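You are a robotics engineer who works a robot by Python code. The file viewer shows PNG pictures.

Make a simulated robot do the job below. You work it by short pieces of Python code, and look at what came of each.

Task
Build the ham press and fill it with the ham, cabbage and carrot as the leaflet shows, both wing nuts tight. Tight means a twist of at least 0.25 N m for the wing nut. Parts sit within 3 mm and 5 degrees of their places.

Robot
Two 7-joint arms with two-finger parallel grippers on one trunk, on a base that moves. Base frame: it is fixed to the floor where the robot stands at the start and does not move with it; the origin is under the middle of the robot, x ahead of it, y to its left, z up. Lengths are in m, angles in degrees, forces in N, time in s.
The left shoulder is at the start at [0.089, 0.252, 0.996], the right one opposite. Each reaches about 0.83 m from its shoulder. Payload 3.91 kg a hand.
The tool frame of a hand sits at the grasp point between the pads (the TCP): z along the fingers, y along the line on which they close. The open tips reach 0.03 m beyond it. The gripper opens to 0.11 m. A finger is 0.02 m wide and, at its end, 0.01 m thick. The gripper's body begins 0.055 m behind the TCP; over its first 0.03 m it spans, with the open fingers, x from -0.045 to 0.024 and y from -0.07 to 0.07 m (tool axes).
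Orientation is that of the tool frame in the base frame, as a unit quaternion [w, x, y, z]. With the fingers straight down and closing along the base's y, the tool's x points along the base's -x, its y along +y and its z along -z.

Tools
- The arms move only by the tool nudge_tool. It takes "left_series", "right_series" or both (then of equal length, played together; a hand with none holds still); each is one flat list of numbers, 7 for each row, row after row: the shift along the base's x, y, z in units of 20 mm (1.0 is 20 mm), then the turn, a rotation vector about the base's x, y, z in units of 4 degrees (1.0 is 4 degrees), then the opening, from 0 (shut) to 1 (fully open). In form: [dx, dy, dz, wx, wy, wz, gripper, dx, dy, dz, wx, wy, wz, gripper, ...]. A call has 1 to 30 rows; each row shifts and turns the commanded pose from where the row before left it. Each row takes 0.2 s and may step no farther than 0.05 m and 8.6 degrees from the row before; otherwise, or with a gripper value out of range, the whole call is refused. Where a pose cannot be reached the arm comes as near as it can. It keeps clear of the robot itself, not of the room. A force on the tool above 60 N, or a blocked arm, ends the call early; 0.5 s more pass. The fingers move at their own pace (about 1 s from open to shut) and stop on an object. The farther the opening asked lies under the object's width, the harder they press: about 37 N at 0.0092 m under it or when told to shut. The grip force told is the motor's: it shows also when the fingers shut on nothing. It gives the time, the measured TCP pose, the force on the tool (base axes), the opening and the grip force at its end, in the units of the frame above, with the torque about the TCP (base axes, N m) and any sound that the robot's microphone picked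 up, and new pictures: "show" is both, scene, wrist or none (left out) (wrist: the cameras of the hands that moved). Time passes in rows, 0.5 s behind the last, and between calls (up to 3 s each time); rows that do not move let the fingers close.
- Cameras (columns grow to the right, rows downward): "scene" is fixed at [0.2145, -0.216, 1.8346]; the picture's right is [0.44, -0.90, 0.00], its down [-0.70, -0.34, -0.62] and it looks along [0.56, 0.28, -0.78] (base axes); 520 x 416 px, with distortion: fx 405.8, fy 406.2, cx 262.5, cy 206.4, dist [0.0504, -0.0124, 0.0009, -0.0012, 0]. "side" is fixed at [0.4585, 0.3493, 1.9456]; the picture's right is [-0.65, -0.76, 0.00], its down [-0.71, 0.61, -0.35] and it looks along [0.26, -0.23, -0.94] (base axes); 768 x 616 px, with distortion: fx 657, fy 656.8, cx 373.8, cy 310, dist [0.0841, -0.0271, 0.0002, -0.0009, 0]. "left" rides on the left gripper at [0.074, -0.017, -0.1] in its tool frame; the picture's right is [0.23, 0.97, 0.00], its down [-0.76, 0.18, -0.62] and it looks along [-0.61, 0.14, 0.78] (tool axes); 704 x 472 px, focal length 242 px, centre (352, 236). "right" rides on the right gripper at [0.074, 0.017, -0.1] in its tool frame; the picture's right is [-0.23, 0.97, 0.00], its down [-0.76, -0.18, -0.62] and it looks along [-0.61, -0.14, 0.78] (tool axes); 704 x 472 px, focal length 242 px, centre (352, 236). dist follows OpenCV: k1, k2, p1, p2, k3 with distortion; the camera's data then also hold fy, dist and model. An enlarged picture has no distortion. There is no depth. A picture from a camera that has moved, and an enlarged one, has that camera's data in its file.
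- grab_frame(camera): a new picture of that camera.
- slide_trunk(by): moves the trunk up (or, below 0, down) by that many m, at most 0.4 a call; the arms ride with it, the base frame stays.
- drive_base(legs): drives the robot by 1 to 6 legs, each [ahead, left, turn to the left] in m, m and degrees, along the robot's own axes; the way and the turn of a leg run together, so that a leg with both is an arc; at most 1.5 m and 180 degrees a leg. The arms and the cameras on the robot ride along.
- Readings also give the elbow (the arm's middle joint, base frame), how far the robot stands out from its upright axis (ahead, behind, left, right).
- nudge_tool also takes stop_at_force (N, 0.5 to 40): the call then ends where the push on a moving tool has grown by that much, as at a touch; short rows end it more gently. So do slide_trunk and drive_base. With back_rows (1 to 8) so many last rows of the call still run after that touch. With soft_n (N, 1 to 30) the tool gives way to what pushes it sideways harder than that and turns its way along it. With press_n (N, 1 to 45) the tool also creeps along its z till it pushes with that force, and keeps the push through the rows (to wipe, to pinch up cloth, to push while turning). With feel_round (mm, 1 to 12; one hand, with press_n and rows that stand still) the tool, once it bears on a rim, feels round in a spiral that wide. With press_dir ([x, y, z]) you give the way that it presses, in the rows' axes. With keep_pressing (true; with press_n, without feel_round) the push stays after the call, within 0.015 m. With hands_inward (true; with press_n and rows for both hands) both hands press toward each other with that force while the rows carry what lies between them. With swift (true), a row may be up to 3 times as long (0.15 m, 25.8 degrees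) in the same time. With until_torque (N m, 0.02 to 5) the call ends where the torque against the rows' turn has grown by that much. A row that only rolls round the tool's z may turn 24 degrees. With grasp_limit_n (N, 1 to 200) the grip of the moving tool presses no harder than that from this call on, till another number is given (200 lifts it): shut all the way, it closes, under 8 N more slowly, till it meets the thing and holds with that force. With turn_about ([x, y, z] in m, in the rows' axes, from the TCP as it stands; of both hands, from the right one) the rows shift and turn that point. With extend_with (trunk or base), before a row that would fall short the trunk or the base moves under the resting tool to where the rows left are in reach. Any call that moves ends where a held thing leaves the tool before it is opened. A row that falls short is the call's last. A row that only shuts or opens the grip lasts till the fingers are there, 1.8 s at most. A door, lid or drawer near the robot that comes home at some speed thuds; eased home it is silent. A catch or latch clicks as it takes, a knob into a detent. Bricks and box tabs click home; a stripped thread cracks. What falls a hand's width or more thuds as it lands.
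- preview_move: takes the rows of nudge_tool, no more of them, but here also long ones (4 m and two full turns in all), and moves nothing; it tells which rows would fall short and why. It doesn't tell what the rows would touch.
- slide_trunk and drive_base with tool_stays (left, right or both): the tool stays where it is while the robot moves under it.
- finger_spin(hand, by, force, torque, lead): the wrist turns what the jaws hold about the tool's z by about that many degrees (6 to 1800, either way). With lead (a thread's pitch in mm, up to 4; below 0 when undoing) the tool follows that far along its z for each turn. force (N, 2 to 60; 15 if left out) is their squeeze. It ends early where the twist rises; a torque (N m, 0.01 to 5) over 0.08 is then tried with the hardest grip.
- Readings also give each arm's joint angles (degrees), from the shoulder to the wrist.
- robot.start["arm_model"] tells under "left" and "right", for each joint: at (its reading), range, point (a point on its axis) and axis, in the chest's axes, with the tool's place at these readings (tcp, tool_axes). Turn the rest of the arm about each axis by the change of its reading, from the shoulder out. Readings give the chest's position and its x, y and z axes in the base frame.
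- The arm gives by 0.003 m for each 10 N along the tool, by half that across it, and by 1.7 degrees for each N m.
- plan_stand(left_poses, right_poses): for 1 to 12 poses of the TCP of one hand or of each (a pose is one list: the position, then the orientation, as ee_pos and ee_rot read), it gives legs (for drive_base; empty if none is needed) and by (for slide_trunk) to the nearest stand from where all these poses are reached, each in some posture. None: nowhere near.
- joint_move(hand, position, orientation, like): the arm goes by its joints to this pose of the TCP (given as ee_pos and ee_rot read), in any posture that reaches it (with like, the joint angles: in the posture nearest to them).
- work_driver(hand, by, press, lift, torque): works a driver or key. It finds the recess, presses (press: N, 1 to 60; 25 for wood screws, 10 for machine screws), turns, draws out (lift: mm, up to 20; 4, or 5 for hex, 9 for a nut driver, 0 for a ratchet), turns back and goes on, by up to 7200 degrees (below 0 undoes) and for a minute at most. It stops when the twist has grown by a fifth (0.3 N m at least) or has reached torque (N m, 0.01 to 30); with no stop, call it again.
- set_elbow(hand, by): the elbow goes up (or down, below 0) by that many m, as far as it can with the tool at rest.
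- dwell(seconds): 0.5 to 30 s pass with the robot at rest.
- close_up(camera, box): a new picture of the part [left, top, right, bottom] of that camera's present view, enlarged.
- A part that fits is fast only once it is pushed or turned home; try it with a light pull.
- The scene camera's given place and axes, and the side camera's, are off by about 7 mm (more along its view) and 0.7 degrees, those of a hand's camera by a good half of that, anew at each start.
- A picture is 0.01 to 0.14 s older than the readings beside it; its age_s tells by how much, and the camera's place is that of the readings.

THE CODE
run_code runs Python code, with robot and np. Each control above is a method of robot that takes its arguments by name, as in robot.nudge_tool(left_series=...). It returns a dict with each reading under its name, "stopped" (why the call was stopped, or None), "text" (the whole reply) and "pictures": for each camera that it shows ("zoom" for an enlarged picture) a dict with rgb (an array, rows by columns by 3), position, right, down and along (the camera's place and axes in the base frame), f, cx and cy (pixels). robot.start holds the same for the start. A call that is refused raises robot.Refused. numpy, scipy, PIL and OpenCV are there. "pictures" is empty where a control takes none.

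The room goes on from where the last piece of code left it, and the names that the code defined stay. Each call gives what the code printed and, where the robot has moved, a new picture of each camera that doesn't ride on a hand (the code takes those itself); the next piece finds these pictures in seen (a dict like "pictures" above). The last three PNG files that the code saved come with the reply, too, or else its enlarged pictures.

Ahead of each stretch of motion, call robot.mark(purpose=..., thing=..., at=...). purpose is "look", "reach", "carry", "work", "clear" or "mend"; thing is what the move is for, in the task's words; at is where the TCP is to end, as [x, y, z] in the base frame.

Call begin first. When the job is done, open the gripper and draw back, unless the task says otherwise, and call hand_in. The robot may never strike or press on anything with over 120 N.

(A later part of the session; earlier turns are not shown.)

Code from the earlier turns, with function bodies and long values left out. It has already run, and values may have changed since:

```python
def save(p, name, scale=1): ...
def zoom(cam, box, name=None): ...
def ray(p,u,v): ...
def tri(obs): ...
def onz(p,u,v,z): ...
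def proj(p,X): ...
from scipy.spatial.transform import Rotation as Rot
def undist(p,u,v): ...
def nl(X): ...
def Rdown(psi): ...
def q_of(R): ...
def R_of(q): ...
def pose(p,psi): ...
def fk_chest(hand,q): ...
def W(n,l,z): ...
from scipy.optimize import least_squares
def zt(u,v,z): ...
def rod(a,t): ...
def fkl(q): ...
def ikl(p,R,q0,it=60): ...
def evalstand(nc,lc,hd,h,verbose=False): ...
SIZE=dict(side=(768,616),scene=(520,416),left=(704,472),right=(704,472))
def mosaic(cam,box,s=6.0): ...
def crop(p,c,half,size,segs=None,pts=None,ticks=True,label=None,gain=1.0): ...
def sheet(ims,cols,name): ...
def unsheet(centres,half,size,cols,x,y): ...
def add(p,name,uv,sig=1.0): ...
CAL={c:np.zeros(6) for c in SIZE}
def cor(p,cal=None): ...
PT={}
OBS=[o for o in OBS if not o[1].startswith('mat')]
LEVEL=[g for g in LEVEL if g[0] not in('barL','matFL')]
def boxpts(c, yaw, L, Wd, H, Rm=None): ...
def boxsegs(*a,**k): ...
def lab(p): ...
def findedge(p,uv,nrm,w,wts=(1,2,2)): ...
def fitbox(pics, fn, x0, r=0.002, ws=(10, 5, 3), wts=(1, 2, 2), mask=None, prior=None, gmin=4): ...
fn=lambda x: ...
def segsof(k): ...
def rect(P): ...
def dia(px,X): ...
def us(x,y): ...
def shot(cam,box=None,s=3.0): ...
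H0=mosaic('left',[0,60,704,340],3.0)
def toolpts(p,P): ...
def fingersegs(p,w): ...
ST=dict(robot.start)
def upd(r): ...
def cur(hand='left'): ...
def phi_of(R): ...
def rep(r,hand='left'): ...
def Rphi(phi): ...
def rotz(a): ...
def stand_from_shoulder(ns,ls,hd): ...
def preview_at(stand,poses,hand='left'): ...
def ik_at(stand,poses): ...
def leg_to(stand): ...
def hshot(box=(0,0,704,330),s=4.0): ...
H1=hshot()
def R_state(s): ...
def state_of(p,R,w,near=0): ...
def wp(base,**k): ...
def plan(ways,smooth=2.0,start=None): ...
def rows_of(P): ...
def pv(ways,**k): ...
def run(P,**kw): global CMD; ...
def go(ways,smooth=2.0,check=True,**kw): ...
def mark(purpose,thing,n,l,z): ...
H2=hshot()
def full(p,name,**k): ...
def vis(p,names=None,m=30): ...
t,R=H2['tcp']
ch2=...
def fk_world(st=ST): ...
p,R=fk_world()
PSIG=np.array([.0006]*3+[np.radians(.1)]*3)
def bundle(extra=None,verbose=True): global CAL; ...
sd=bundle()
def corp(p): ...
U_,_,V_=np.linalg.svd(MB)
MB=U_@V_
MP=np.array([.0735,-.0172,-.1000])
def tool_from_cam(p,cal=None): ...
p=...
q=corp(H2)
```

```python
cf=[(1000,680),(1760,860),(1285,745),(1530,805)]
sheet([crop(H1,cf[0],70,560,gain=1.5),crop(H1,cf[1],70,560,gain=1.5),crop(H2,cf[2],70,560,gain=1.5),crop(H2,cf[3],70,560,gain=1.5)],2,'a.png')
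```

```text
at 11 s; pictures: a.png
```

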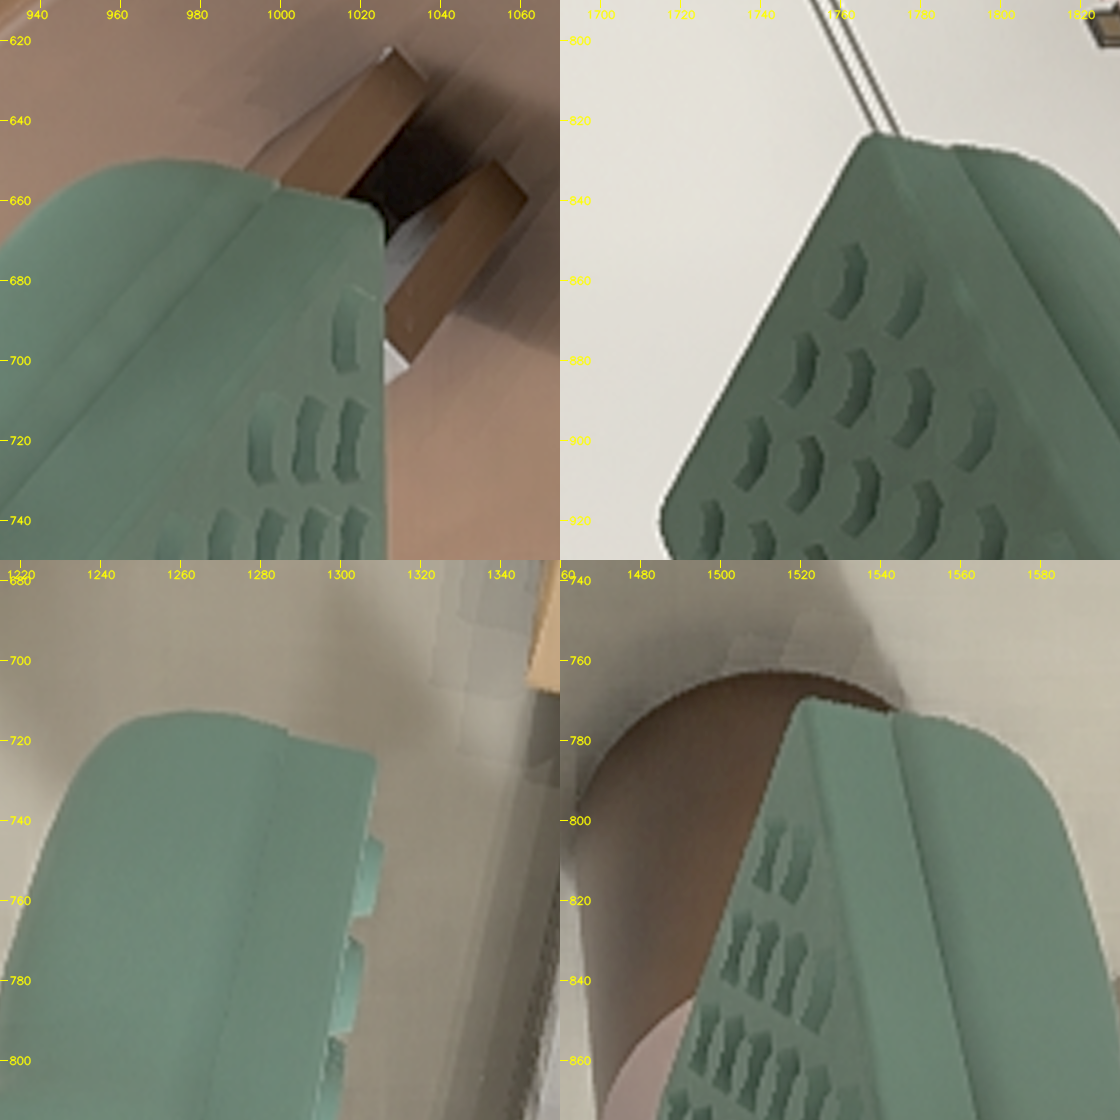

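```python
FING=[(H1,-1,.1101,unsheet(cf,70,560,2,279,184)),(H1,1,.1101,unsheet(cf,70,560,2,950,149)),(H2,-1,.03,unsheet(cf,70,560,2,288,733)),(H2,1,.03,unsheet(cf,70,560,2,893,712))]
def toolcam(p,c):
    Bm=MB@Rot.from_rotvec(c[3:]).as_matrix(); q=dict(p); q.update(position=MP+MB@c[:3],right=Bm[:,0],down=Bm[:,1],along=Bm[:,2]); return q
def fing(cal,X=None,det=False):
    A=np.zeros((3,3)); b=np.zeros(3); rs=[]
    for p,s,w,uv in FING:
        o,d=ray(toolcam(p,cal['left']),*uv); m=np.array([1,s,1]); o=o*m-np.array([0,w/2,0]); d=d*m
        M=np.eye(3)-np.outer(d,d); A+=M; b+=M@o; rs.append((o,M))
    F=np.linalg.solve(A,b); r=np.concatenate([M@(F-o) for o,M in rs])/0.00012
    cn=[]
    for xy in [(868,133),(660,525)]:
        o,d=ray(toolcam(H1,cal['left']),*unsheet(cf,70,560,2,*xy)); cn.append(o+d*(0.05505+0.0005-o[1])/d[1])
    if det: print('notch',F,'res',r.round(1),'corners',cn)
    return np.r_[r,(F[2]-0.0298)/0.0007,(cn[0][0]+cn[1][0])/0.0015]
fing(CAL,det=True)
sd=bundle(fing); fing(CAL,det=True)
for n in ['NLnt','FRfo','rodL','rodR','nwLf','nwLn','nwRf','nwRn','w2']: print(n,nl(PT[n]),(sd[n]*1e3).round(1))
q=corp(H2); q['tcp']=tool_from_cam(q,CAL['left']); print(state_of(*q['tcp'],0))
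```

```text
notch [0.0061 0.0057 0.0351] res [ -3.3 -12.4   2.6   2.7   1.6   0.4  -0.5  -1.2  -0.2   1.   12.   -2.8] corners [array([0.007 , 0.0556, 0.0324]), array([-0.0126,  0.0556,  0.0321])]
side t mm [ 1.2  -5.98  4.3 ] r deg [ 0.433 -0.084  0.071] sd [1.4 1.8 2.2] [0.09 0.07 0.08]
scene t mm [ 3.84 -0.9   3.47] r deg [-0.114  0.086 -0.158] sd [1.7 1.3 2.4] [0.06 0.08 0.08]
left t mm [0.78 0.45 0.98] r deg [ 0.013  0.    -0.187] sd [0.3 0.7 0.7] [0.11 0.09 0.07]
side 44 rms 0.24 []
scene 44 rms 0.2 []
left 14 rms 0.2 []
left 15 rms 0.23 []
pose adj [[-0.09  0.04  0.16  0.01 -0.02  0.06]
 [ 0.12  0.26  0.08 -0.04 -0.02  0.  ]]
notch [0.0089 0.0044 0.0298] res [-0.2 -0.2 -0.   1.   0.2  0.3 -0.   0.3 -0.  -0.7 -0.3 -0.3] corners [array([0.009 , 0.0556, 0.029 ]), array([-0.0102,  0.0556,  0.0287])]
NLnt [0.7074 0.0819 0.9342] [0.6 0.8 1.1]
FRfo [ 0.7987 -0.082   0.9342] [0.8 1.2 1.1]
rodL [0.7526 0.117  1.0252] [0.6 0.7 1. ]
rodR [ 0.7534 -0.1026  1.0252] [0.8 1.2 1. ]
nwLf [0.9008 0.6907 0.956 ] [0.8 1.1 1. ]
nwLn [0.8954 0.6906 0.9561] [0.8 1.1 1. ]
nwRf [0.9014 0.5212 0.9561] [0.7 0.7 1. ]
nwRn [0.8957 0.5212 0.9561] [0.7 0.7 1. ]
w2 [0.5806 0.6923 0.8942] [0.8 1.1 1.1]
[ 0.8991  0.6068  1.0202 89.8917 -0.1523 -0.1731  0.    ]
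at 11 s; pictures: none, as the robot has not moved
```

```python
CMD=state_of(*q['tcp'],0.03,90)
wc=nl(np.mean([PT[n] for n in('nwLf','nwLn','nwRf','nwRn')],0)); print(wc)
r=go([dict(n=wc[0],l=wc[1],z=0.995,phi=90.17,tn=0,tl=0,w=.022,v=.02),dict(z=wc[2]+0.012,w=.016,v=.012)])
```

```text
[0.8983 0.6059 0.9561]
t 13.0 stopped: None | nl [0.896  0.6078 0.9685] phi 89.95 tilt [-0.37  0.27] F [ 0.6 -1.   0.4] M [-0.03  0.01 -0.03] w 0.0167 g 0.0
   q [66.3, 116.2, -77.0, 76.1, 117.5, -67.2, 92.5] elbow [0.608 0.59  1.264] ["left joints allow a turn about the tool's z of: [270.0, -100.0]"]
   rows 6 meas-cmd mm [-2.3  1.9  0.4] deg [-0.22  0.27  0.37]
at 13 s; pictures: scene, side
```

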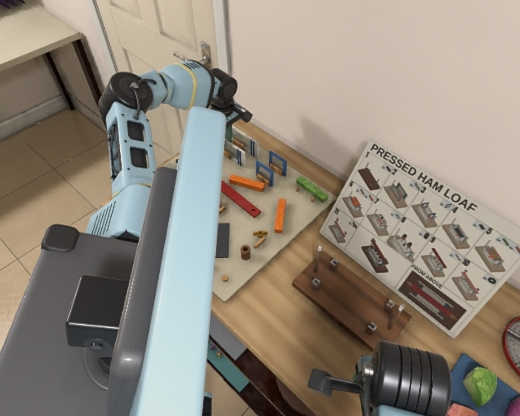

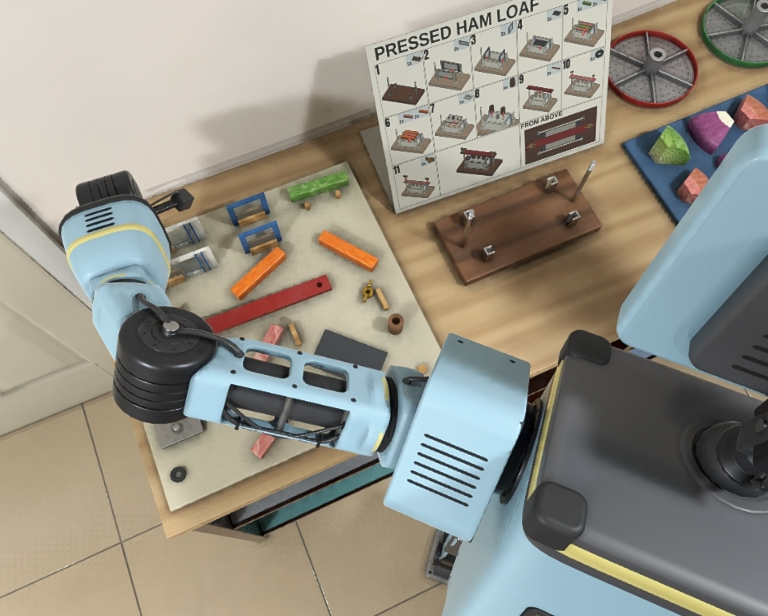

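```python
H3=hshot(box=(200,0,704,300))
q=cor(H3); print('cam',state_of(*tool_from_cam(H3),0,90)); p,R=fk_world(); print('fk ',state_of(p,R,0,90))
vs=vis(H3); print(vs)
sheet([crop(q,proj(q,PT[n]),40,320,pts=[PT[n]],label=n) for n in vs],4,'a.png'); full(q,'b.png')
```

```text
cam [ 0.8979  0.606   0.9676 89.9233  0.1416  0.2337  0.    ]
fk  [ 0.897   0.6074  0.968  89.9631  0.2541  0.25    0.    ]
['barL', 'fwsL', 'fwsR', 'nut1', 'nwRf', 'nwRn', 'nwsL', 'pinF', 'pinN', 'sp1', 'w1']
at 13 s; pictures: a.png, b.png
```

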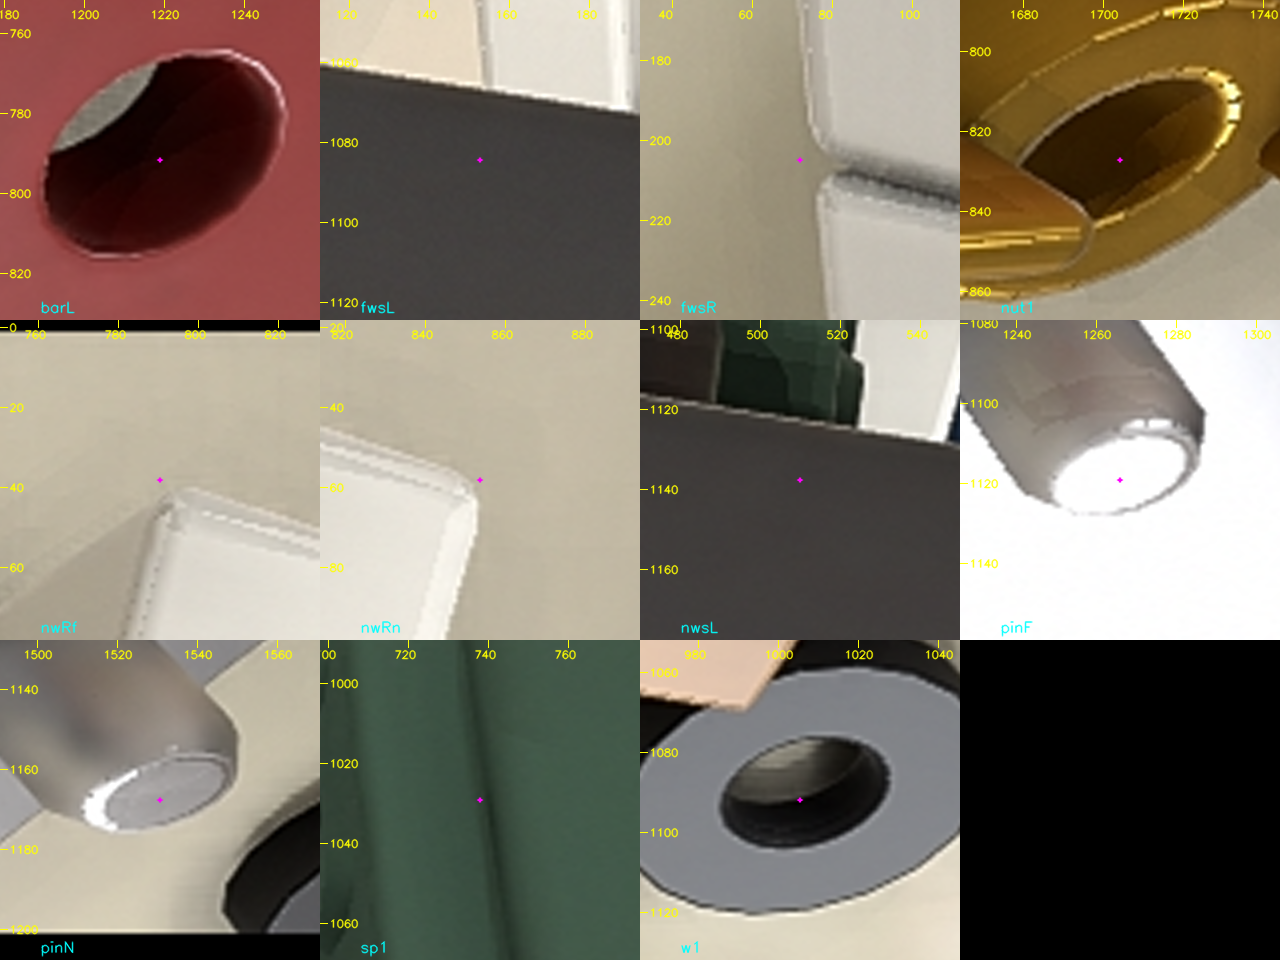

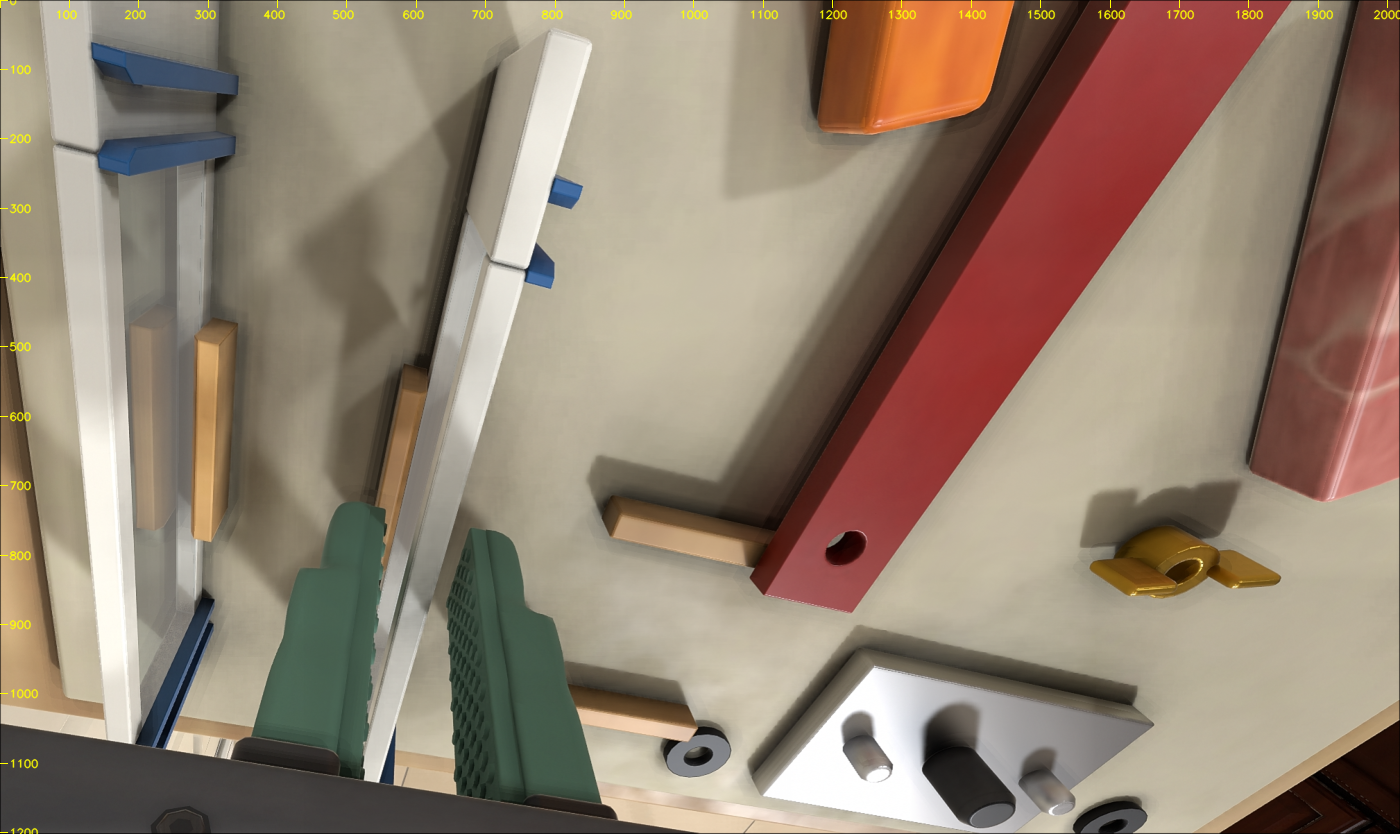

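```python
def camstate(near=None):
    p=shot('left'); return state_of(*tool_from_cam(p),CMD[6],CMD[3] if near is None else near)
def grip(w,**kw):
    P=np.array([CMD,wp(CMD,w=w)]); return run(P,**kw)
r=grip(0)
print(camstate())
P=pv([dict(z=1.035,v=.022),dict(n=.87,l=.57,z=1.08,phi=75),dict(n=.76,l=.3,z=1.125,phi=-10),dict(n=.715,l=.02,z=1.115,phi=-89.8)])
```

```text
t 13.5 stopped: None | nl [0.8961 0.6078 0.9683] phi 89.95 tilt [-0.37  0.27] F [-0.  1.  0.] M [ 0.   -0.01  0.01] w 0.0051 g 36.7
   q [66.3, 116.2, -77.0, 76.1, 117.5, -67.2, 92.5] elbow [0.608 0.59  1.264] ["left joints allow a turn about the tool's z of: [270.0, -100.0]"]
   rows 1 meas-cmd mm [-2.3  1.8  0.2] deg [-0.22  0.27  0.37]
[ 0.898   0.6059  0.9674 89.931   0.1469  0.2213  0.    ]
27 rows; every row is in reach
at 14 s; pictures: scene, side
```

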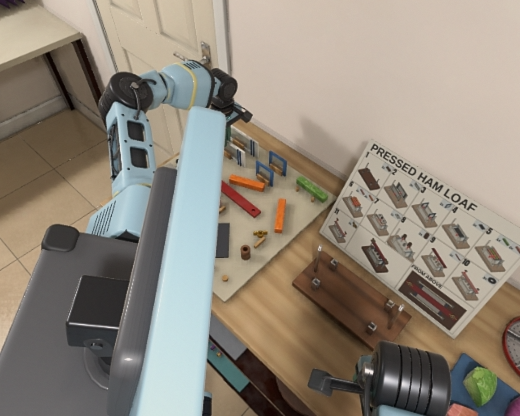

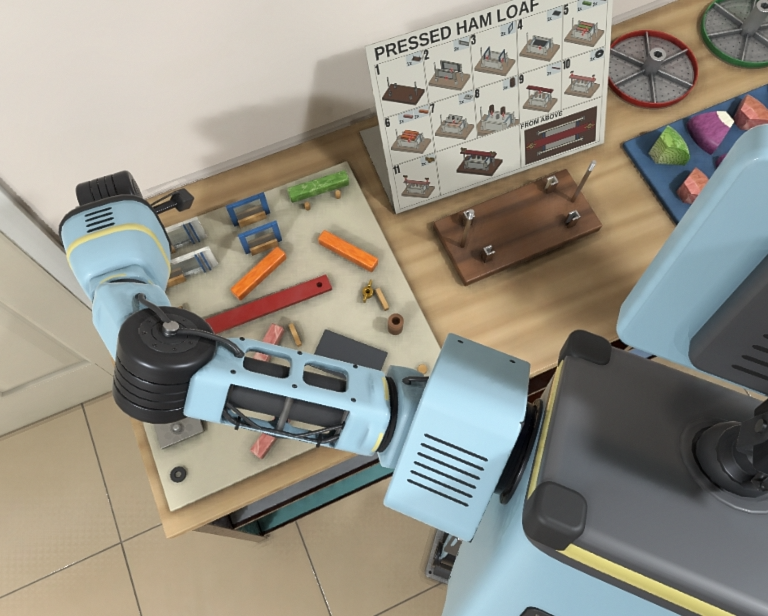

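```python
def mid(*ns): return nl(np.mean([PT[n] for n in ns],0))
NS=mid('NLfo','NLno','NRfo','NRno'); FS=mid('FLfo','FLno','FRfo','FRno')
d=mid('NLfo','NLno','FLfo','FLno')-mid('NRfo','NRno','FRfo','FRno'); YAW=np.degrees(np.arctan2(-d[0],d[1])); print(NS,FS,YAW)
mark('carry','long wall',NS[0],NS[1],.979)
r=go([dict(z=1.03,v=.026),dict(n=.87,l=.57,z=1.08,phi=75),dict(n=.76,l=.3,z=1.125,phi=-5),dict(n=NS[0],l=NS[1]+.012,z=1.115,phi=-75),dict(l=NS[1],z=1.05,phi=-90+YAW,v=.04),dict(z=1.018,v=.024)])
print(camstate())
H4=hshot(box=(200,0,520,300),s=5); full(H4,'a.png')
```

```text
[0.715  0.0071 0.9342] [0.7909 0.0073 0.9342] 0.19835233199016986
t 19.5 stopped: None | nl [0.7131 0.0079 1.0172] phi -89.89 tilt [ 0.25 -0.04] F [-0.4  0.1 -2. ] M [-0.    0.01 -0.02] w 0.0051 g 37.7
   q [-30.7, 139.1, 48.7, 110.6, 110.9, -67.5, 11.7] elbow [0.738 0.296 1.316] ["left joints allow a turn about the tool's z of: [180.0, -160.0]"]
   rows 28 meas-cmd mm [-2.   0.8 -0.8] deg [-0.08 -0.04 -0.25]
[  0.7123   0.0074   1.0177 -89.8234  -0.0267  -0.2314   0.    ]
at 20 s; pictures: scene, side, a.png
```

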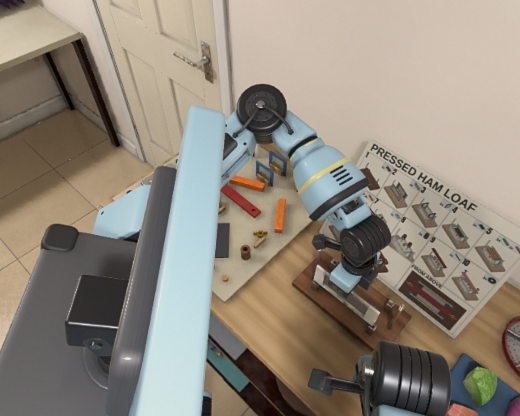

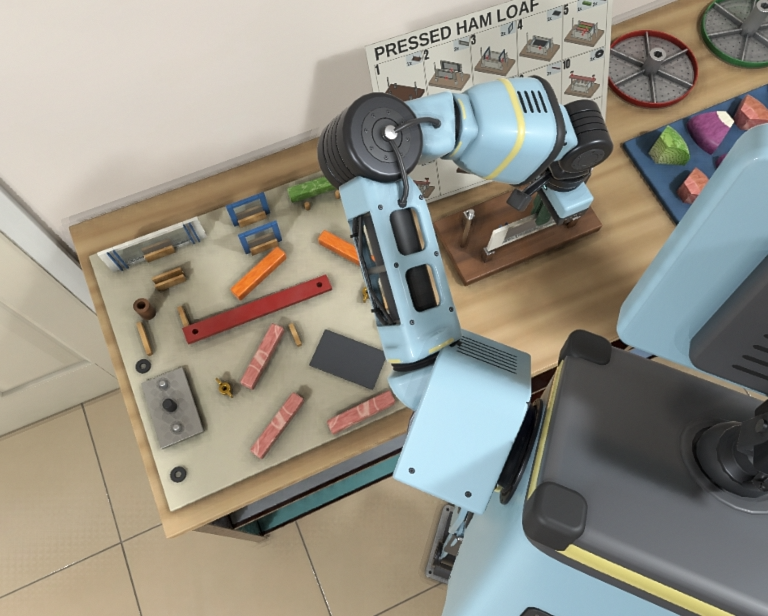

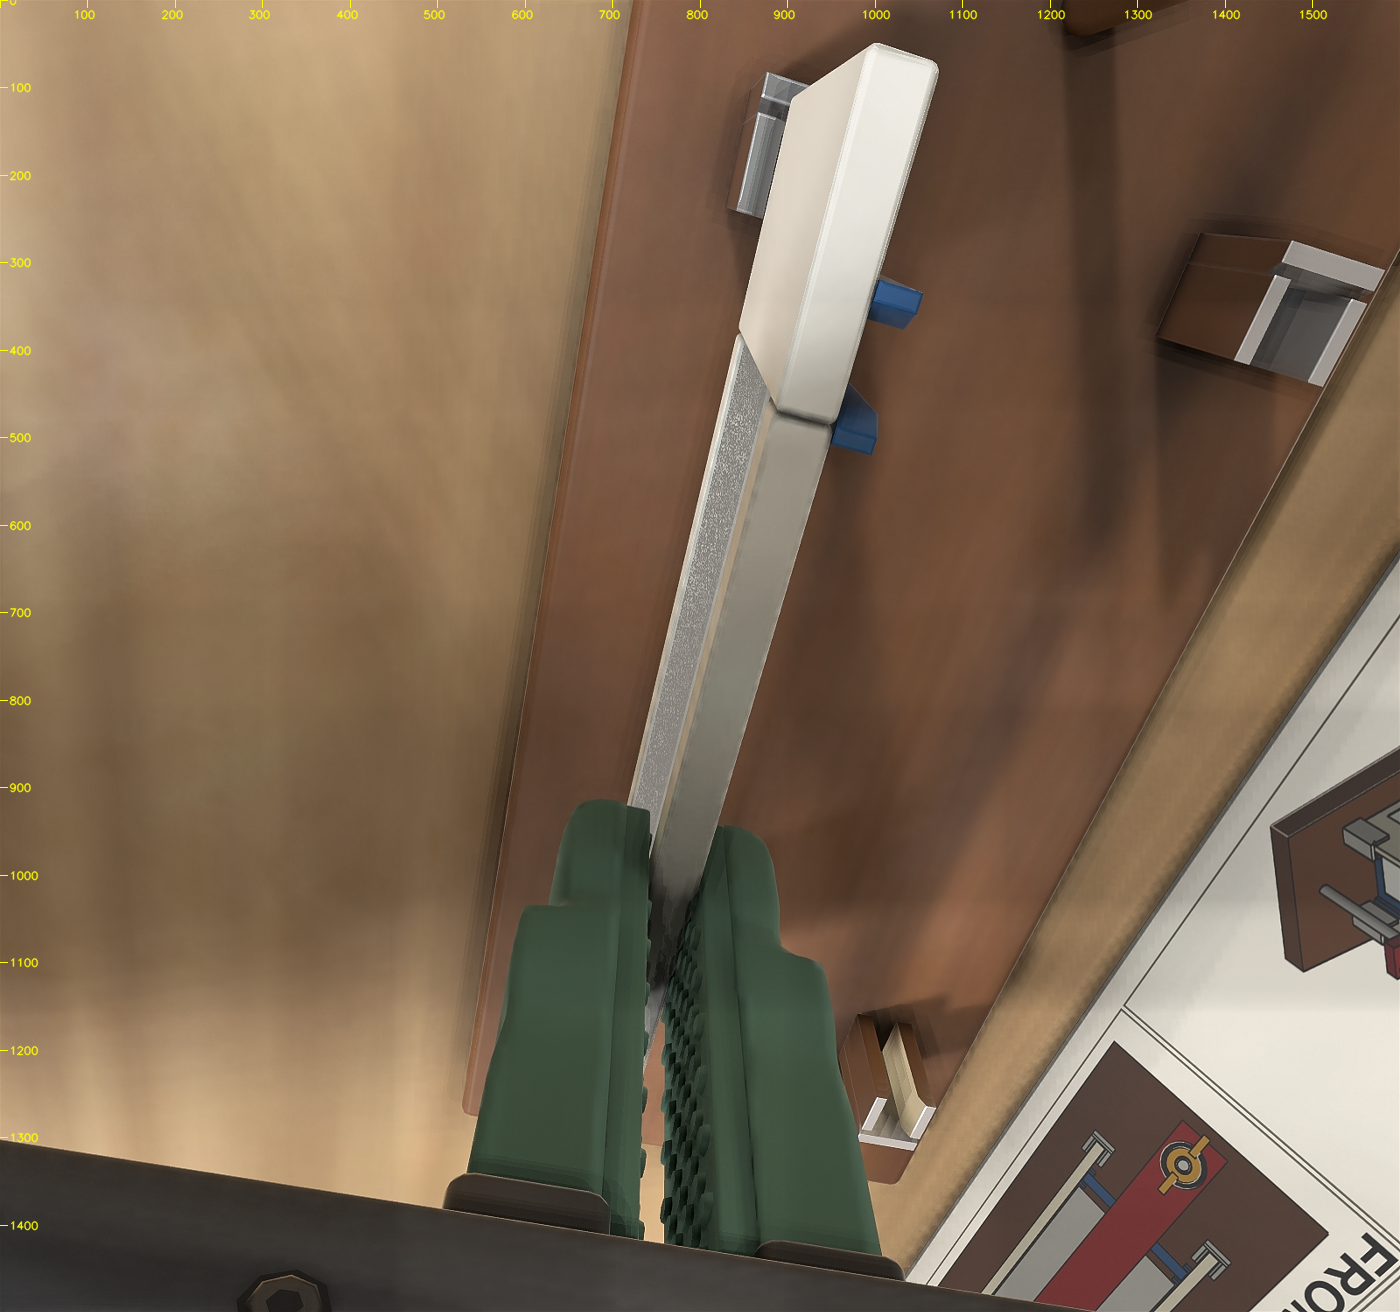

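```python
def around(cam,X,s=6.0,tiles=(1,1)):
    p0=dict(robot.start['pictures'][cam]); p0['cam']=cam; p0=cor(p0); uv=proj(p0,X)
    x=(uv-np.array([p0['cx'],p0['cy']]))/p0['f']; r2=x@x; k=p0['dist']; uv=np.array([p0['cx'],p0['cy']])+x*(1+k[0]*r2+k[1]*r2*r2)*p0['f']
    Wd,Ht=SIZE[cam]; hw=Wd/s/2*(1+.88*(tiles[0]-1))-1e-3; hh=Ht/s/2*(1+.88*(tiles[1]-1))-1e-3
    u=np.clip(uv[0],hw,Wd-hw); v=np.clip(uv[1],hh,Ht-hh)
    return cor(mosaic(cam,[u-hw,v-hh,u+hw,v+hh],s))
PC=W((NS[0]+FS[0])/2,(NS[1]+FS[1])/2,0.95)
S4=around('side',PC,tiles=(2,1)); C4=around('scene',PC,tiles=(2,2))
t,R=tool_from_cam(H4); wallc=t+R@np.array([0,0,0.0439]); Rw=R@np.diag([1,-1,-1])
sg=boxsegs(wallc,0,.17,.006,.065,Rm=Rw); P8=boxpts(wallc,0,.17,.006,.065,Rm=Rw); print(np.array([nl(x) for x in P8]))
chp=[PT[n] for n in PT if n[:2] in('NL','NR','FL','FR')]
q=cor(H4)
ims=[crop(C4,proj(C4,P8[i]),35,350,segs=sg,pts=chp) for i in (4,5,0,1)]+[crop(S4,proj(S4,P8[i]),50,350,segs=sg,pts=chp) for i in (4,5,0,1)]+[crop(q,proj(q,X),70,350,segs=sg,pts=chp) for X in (PT['NLno'],P8[5],PT['FLno'],PT['FRft'])]
sheet(ims,4,'a.png')
```

```text
[[ 0.7158 -0.0777  0.9414]
 [ 0.7156 -0.0776  1.0064]
 [ 0.7098 -0.0777  0.9413]
 [ 0.7096 -0.0776  1.0063]
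 [ 0.7153  0.0923  0.9413]
 [ 0.7151  0.0924  1.0063]
 [ 0.7093  0.0923  0.9413]
 [ 0.7091  0.0924  1.0063]]
at 20 s; pictures: a.png
```

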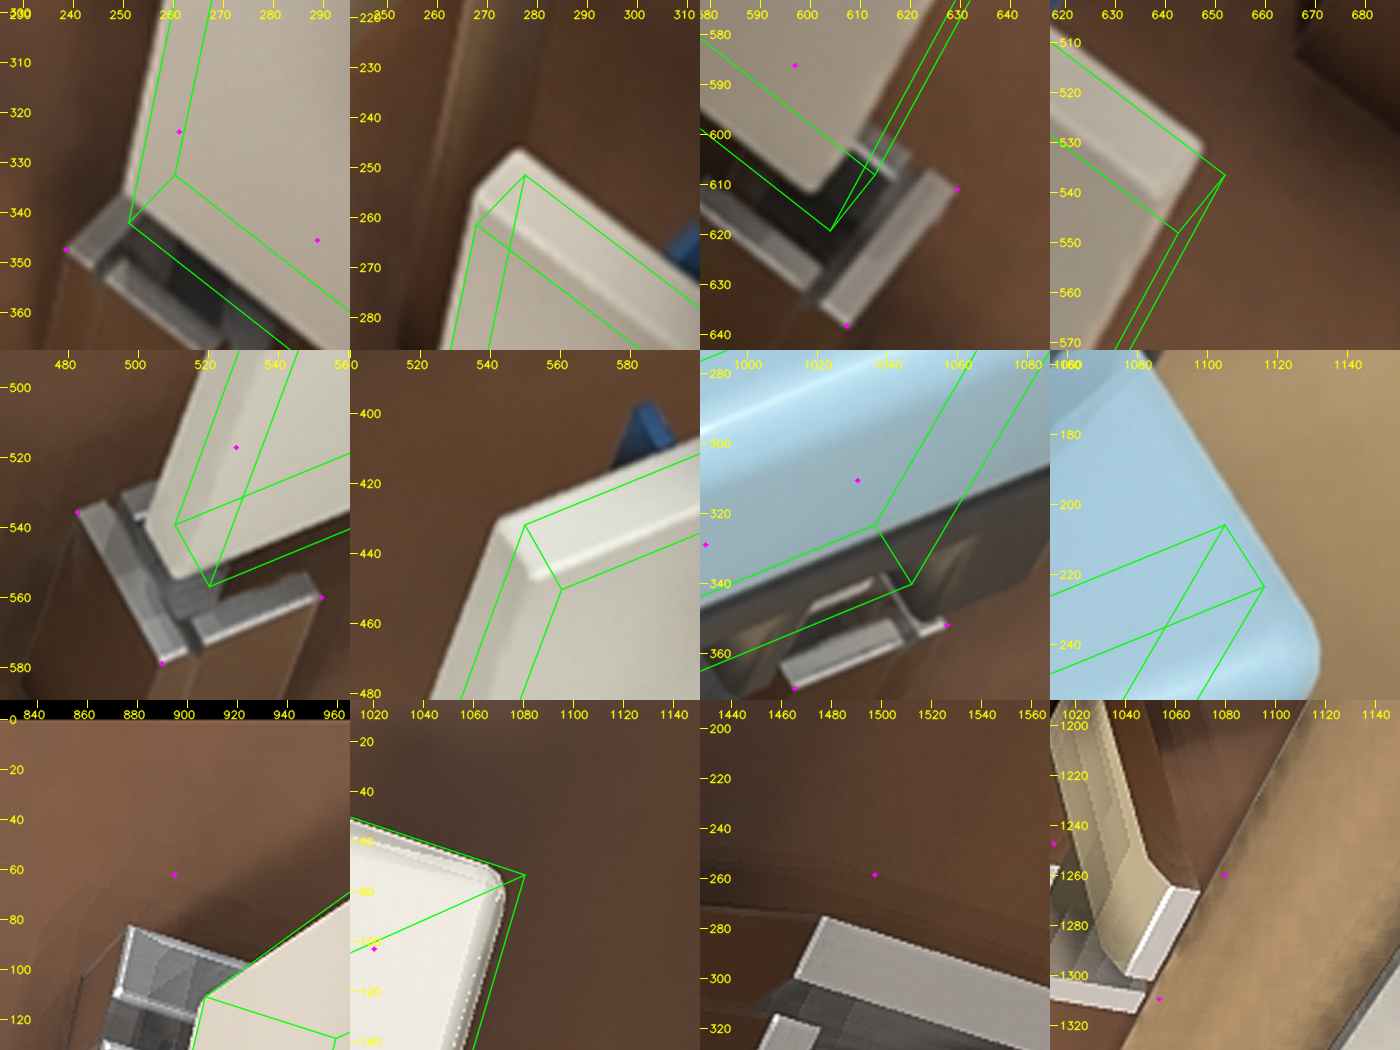

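```python
cen=[proj(C4,P8[i]) for i in (4,5,0,1)]+[proj(S4,P8[i]) for i in (4,5,0,1)]+[proj(q,X) for X in (PT['NLno'],P8[5],PT['FLno'],PT['FRft'])]
def us4(x,y): return unsheet(cen,[35,50,70][int(y//350)],350,4,x,y)
for n,a in [('NLno',(130,926)),('FLno',(824,916)),('FRft',(1200,890)),('FRfo',(1137,1013))]: add(H4,n,us4(*a),1.2)
cx=[(1420,410),(1520,435),(1580,308),(840,240),(985,1300),(1000,1255)]
sheet([crop(H4,c,40,320,gain=1.2) for c in cx],3,'a.png')
for n,a,b in [('top L far',(519,147),(498,520)),('top L near',(475,195),(531,581)),('bot L near',(122,193),(174,581))]:
    X,e=tri([(C4,*us4(*a)),(S4,*us4(*b))]); print(n,nl(X),np.round(e,5))
zb=X[2]
print('bot R near',nl(onz(C4,*us4(817,196),zb)),'top R far',nl(onz(C4,*us4(1205,145),zb+.065)))
```

```text
top L far [0.7163 0.0942 1.0067] [0.0002 0.0002]
top L near [0.7108 0.0941 1.0062] [0.0002 0.0002]
bot L near [0.7111 0.0945 0.9409] [0.0001 0.0001]
bot R near [ 0.7117 -0.0754  0.9409] top R far [ 0.7168 -0.0753  1.0059]
at 20 s; pictures: a.png
```

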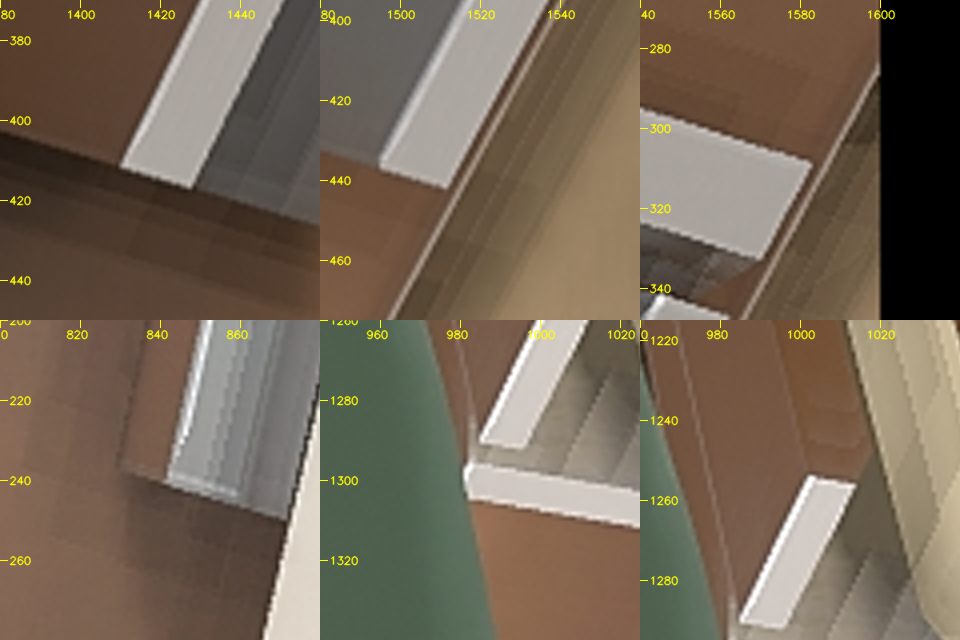

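```python
for n,a in [('FLfo',(812,161)),('NLnt',(166,481)),('FRno',(463,496)),('FRnt',(809,476))]: add(H4,n,unsheet(cx,40,320,3,*a),1.2)
vs=['barL','fwsR','nwRf','nwRn','pinF','pinN','w1']; q3=cor(H3); vv=['barL', 'fwsL', 'fwsR', 'nut1', 'nwRf', 'nwRn', 'nwsL', 'pinF', 'pinN', 'sp1', 'w1']; c3_=[proj(q3,PT[n]) for n in vv]
for n,a in [('barL',(164,153)),('pinF',(1117,474)),('pinN',(167,792)),('w1',(805,792)),('nwRf',(170,484)),('nwRn',(484,482))]: add(H3,n,unsheet(c3_,40,320,4,*a),1.5)
PSIG=np.array([.001]*3+[np.radians(.12)]*3)
sd=bundle(fing); fing(CAL,det=True)
for p in (H1,H2,H3,H4): print('vis',state_of(*tool_from_cam(corp(p),CAL['left']),0)[:6],'cam',state_of(*tool_from_cam(p),0)[:6],'ee',state_of(*p['tcp'],0)[:6])
NS=mid('NLfo','NLno','NRfo','NRno'); FS=mid('FLfo','FLno','FRfo','FRno'); print(NS,FS)
```

```text
side t mm [ 1.7  -5.61  2.97] r deg [ 0.423 -0.073  0.063] sd [1.4 1.8 2.6] [0.09 0.07 0.08]
scene t mm [ 3.8  -0.47  1.7 ] r deg [-0.132  0.085 -0.159] sd [1.6 1.4 2.8] [0.06 0.08 0.07]
left t mm [0.86 0.29 0.79] r deg [ 0.054 -0.008 -0.169] sd [0.3 0.7 0.7] [0.1  0.09 0.07]
side 44 rms 0.25 []
scene 44 rms 0.21 []
left 14 rms 0.25 []
left 15 rms 0.22 []
left 8 rms 0.44 []
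left 6 rms 0.4 []
pose adj [[-1.11  0.17  0.25 -0.01 -0.03  0.03]
 [ 0.37  0.35  0.41 -0.04 -0.   -0.01]
 [ 0.78 -0.41 -0.21  0.06  0.01  0.08]
 [ 0.09  0.31 -0.08 -0.02 -0.04  0.01]]
notch [0.0092 0.0044 0.0298] res [-0.3 -0.2 -0.1  1.1  0.3  0.4 -0.1  0.3 -0.  -0.7 -0.3 -0.3] corners [array([0.0094, 0.0556, 0.029 ]), array([-0.0099,  0.0556,  0.0287])]
vis [  0.7418   0.0504   1.1043 -45.8729   0.1098   0.0873] cam [  0.7422   0.0515   1.1044 -45.8311   0.1169   0.0933] ee [  0.7414   0.0509   1.1042 -45.8274   0.       0.    ]
vis [ 0.8988  0.607   1.02   89.9087 -0.1494 -0.1608] cam [ 0.8993  0.6065  1.02   89.9052 -0.1939 -0.1669] ee [ 0.8988  0.6065  1.0209 89.9541 -0.0439 -0.2525]
vis [ 0.8978  0.6062  0.9678 89.8968  0.1687  0.2151] cam [ 0.8979  0.606   0.9676 89.9233  0.1416  0.2337] ee [ 0.896   0.6078  0.9685 89.9541  0.2722  0.3689]
vis [  0.7129   0.0081   1.0175 -89.8835   0.0467  -0.2748] cam [  0.7123   0.0074   1.0177 -89.8234  -0.0267  -0.2314] ee [  0.7131   0.0079   1.0172 -89.8856  -0.0435  -0.2526]
[0.7144 0.0061 0.9339] [0.7904 0.0064 0.9339]
at 20 s; pictures: none, as the robot has not moved
```

```python
r=go([dict(dn=.0012,dl=-.00245,dz=-.002,dtl=.25,t=1.5),dict(dz=-.0385,v=.005)],smooth=1.0,stop_at_force=7)
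print(camstate())
```

```text
t 21.9 stopped: None | nl [0.7135 0.0057 0.9794] phi -89.79 tilt [-0.02 -0.41] F [0.3 2.4 4.7] M [-0.09 -0.04  0.01] w 0.0051 g 37.3
   q [-37.6, 138.3, 50.6, 109.9, 105.4, -65.6, 13.6] elbow [0.748 0.291 1.286] ["left joints allow a turn about the tool's z of: [180.0, -160.0]"]
   rows 11 meas-cmd mm [-2.7  1.1  1.9] deg [ 0.01 -0.41 -0.23]
[  0.7154   0.0057   0.9802 -89.7627  -0.2834  -0.0576   0.    ]
at 22 s; pictures: scene, side
```

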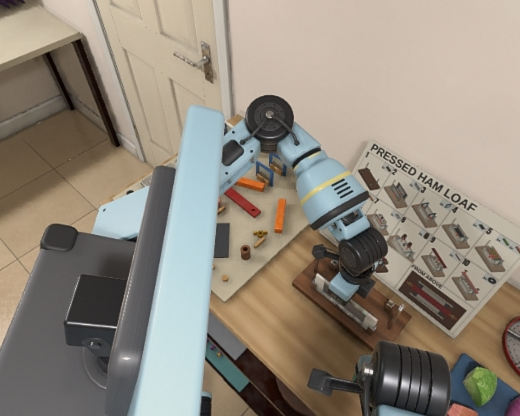

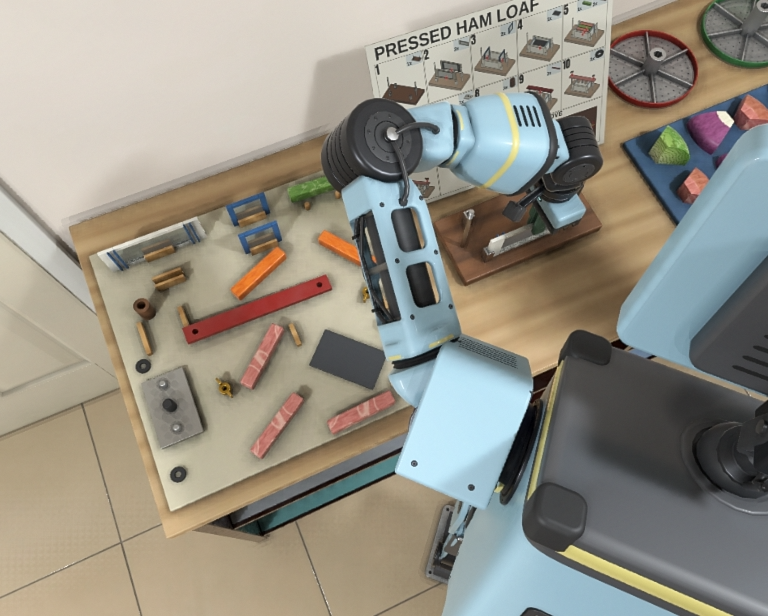

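```python
ZB=0.9022
def pressviews(z=0.94):
    X=W((NS[0]+FS[0])/2,(NS[1]+FS[1])/2,z); return around('side',X,tiles=(2,1)),around('scene',X,tiles=(2,2))
S5,C5=pressviews()
def wallsegs(S): return boxsegs(W(S[0],S[1],ZB+.0325),90+YAW,.17,.006,.065)
sg=wallsegs(NS); P8=boxpts(W(NS[0],NS[1],ZB+.0325),90+YAW,.17,.006,.065)
sheet([crop(C5,proj(C5,W(NS[0],NS[1]+.075,.935)),90,500,segs=sg),crop(C5,proj(C5,W(NS[0],NS[1]-.075,.935)),90,500,segs=sg),crop(S5,proj(S5,W(NS[0],NS[1]+.075,.935)),110,500,segs=sg)],3,'a.png')
```

```text
at 22 s; pictures: a.png
```

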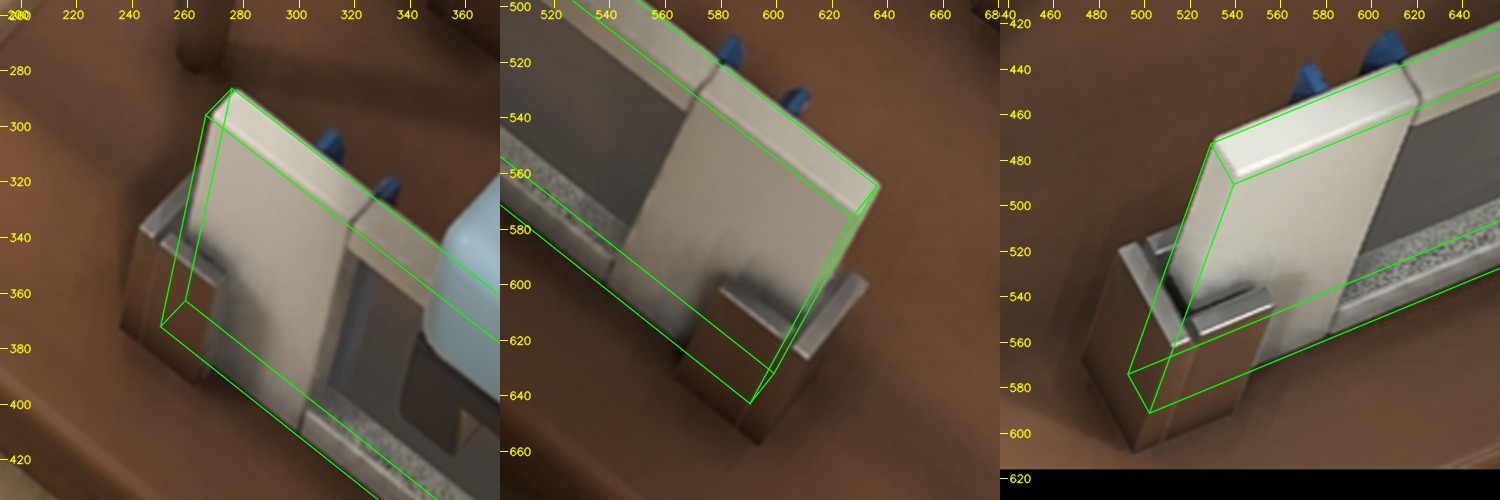

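```python
mark('clear','long wall',NS[0],NS[1],1.06)
fw=mid('fwLf','fwLn','fwRf','fwRn'); print(fw)
P=plan([dict(dn=-.001,dz=.001,t=1),dict(w=.02,t=2)],smooth=1.0); r=run(P)
mark('reach','long wall',fw[0],fw[1],fw[2]+.012)
r=go([dict(z=1.05,v=.035,tl=0),dict(n=.735,l=.05,z=1.085),dict(n=.80,l=.27,z=1.085),dict(n=fw[0]-.004,l=fw[1]-.01,z=1.04,w=.022),dict(n=fw[0],l=fw[1],z=1.005,v=.02),dict(z=fw[2]+.012,v=.013)])
print(camstate())
H5=hshot(box=(200,0,520,300),s=4); q=cor(H5); full(q,'a.png',pts=[PT[n] for n in vis(H5)])
```

```text
[0.9579 0.6059 0.9556]
t 23.8 stopped: None | nl [0.7146 0.0062 0.9774] phi -89.73 tilt [-0.04 -0.25] F [ 0.1 -0.5  0.3] M [-0.03  0.    0.  ] w 0.02 g 0.1
   q [-37.7, 138.4, 50.5, 110.0, 105.4, -65.5, 13.6] elbow [0.748 0.291 1.286] ["left joints allow a turn about the tool's z of: [180.0, -160.0]"]
   rows 4 meas-cmd mm [-0.6  1.6 -1.1] deg [ 0.08 -0.25 -0.21]
t 29.0 stopped: None | nl [0.9569 0.6068 0.9675] phi -89.89 tilt [ 0.21 -0.3 ] F [ 0.6 -0.9  0.6] M [-0.02  0.02  0.01] w 0.0213 g 0.0
   q [-44.1, 76.9, 74.1, 56.8, 82.5, -92.4, -89.8] elbow [0.648 0.577 1.148] ["left joints allow a turn about the tool's z of: [80.0, -260.0]"]
   rows 24 meas-cmd mm [-1.   0.9 -0.1] deg [-0.08 -0.3  -0.21]
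[  0.956    0.6057   0.9684 -89.9185  -0.2492  -0.1341   0.022 ]
at 29 s; pictures: scene, side, a.png
```

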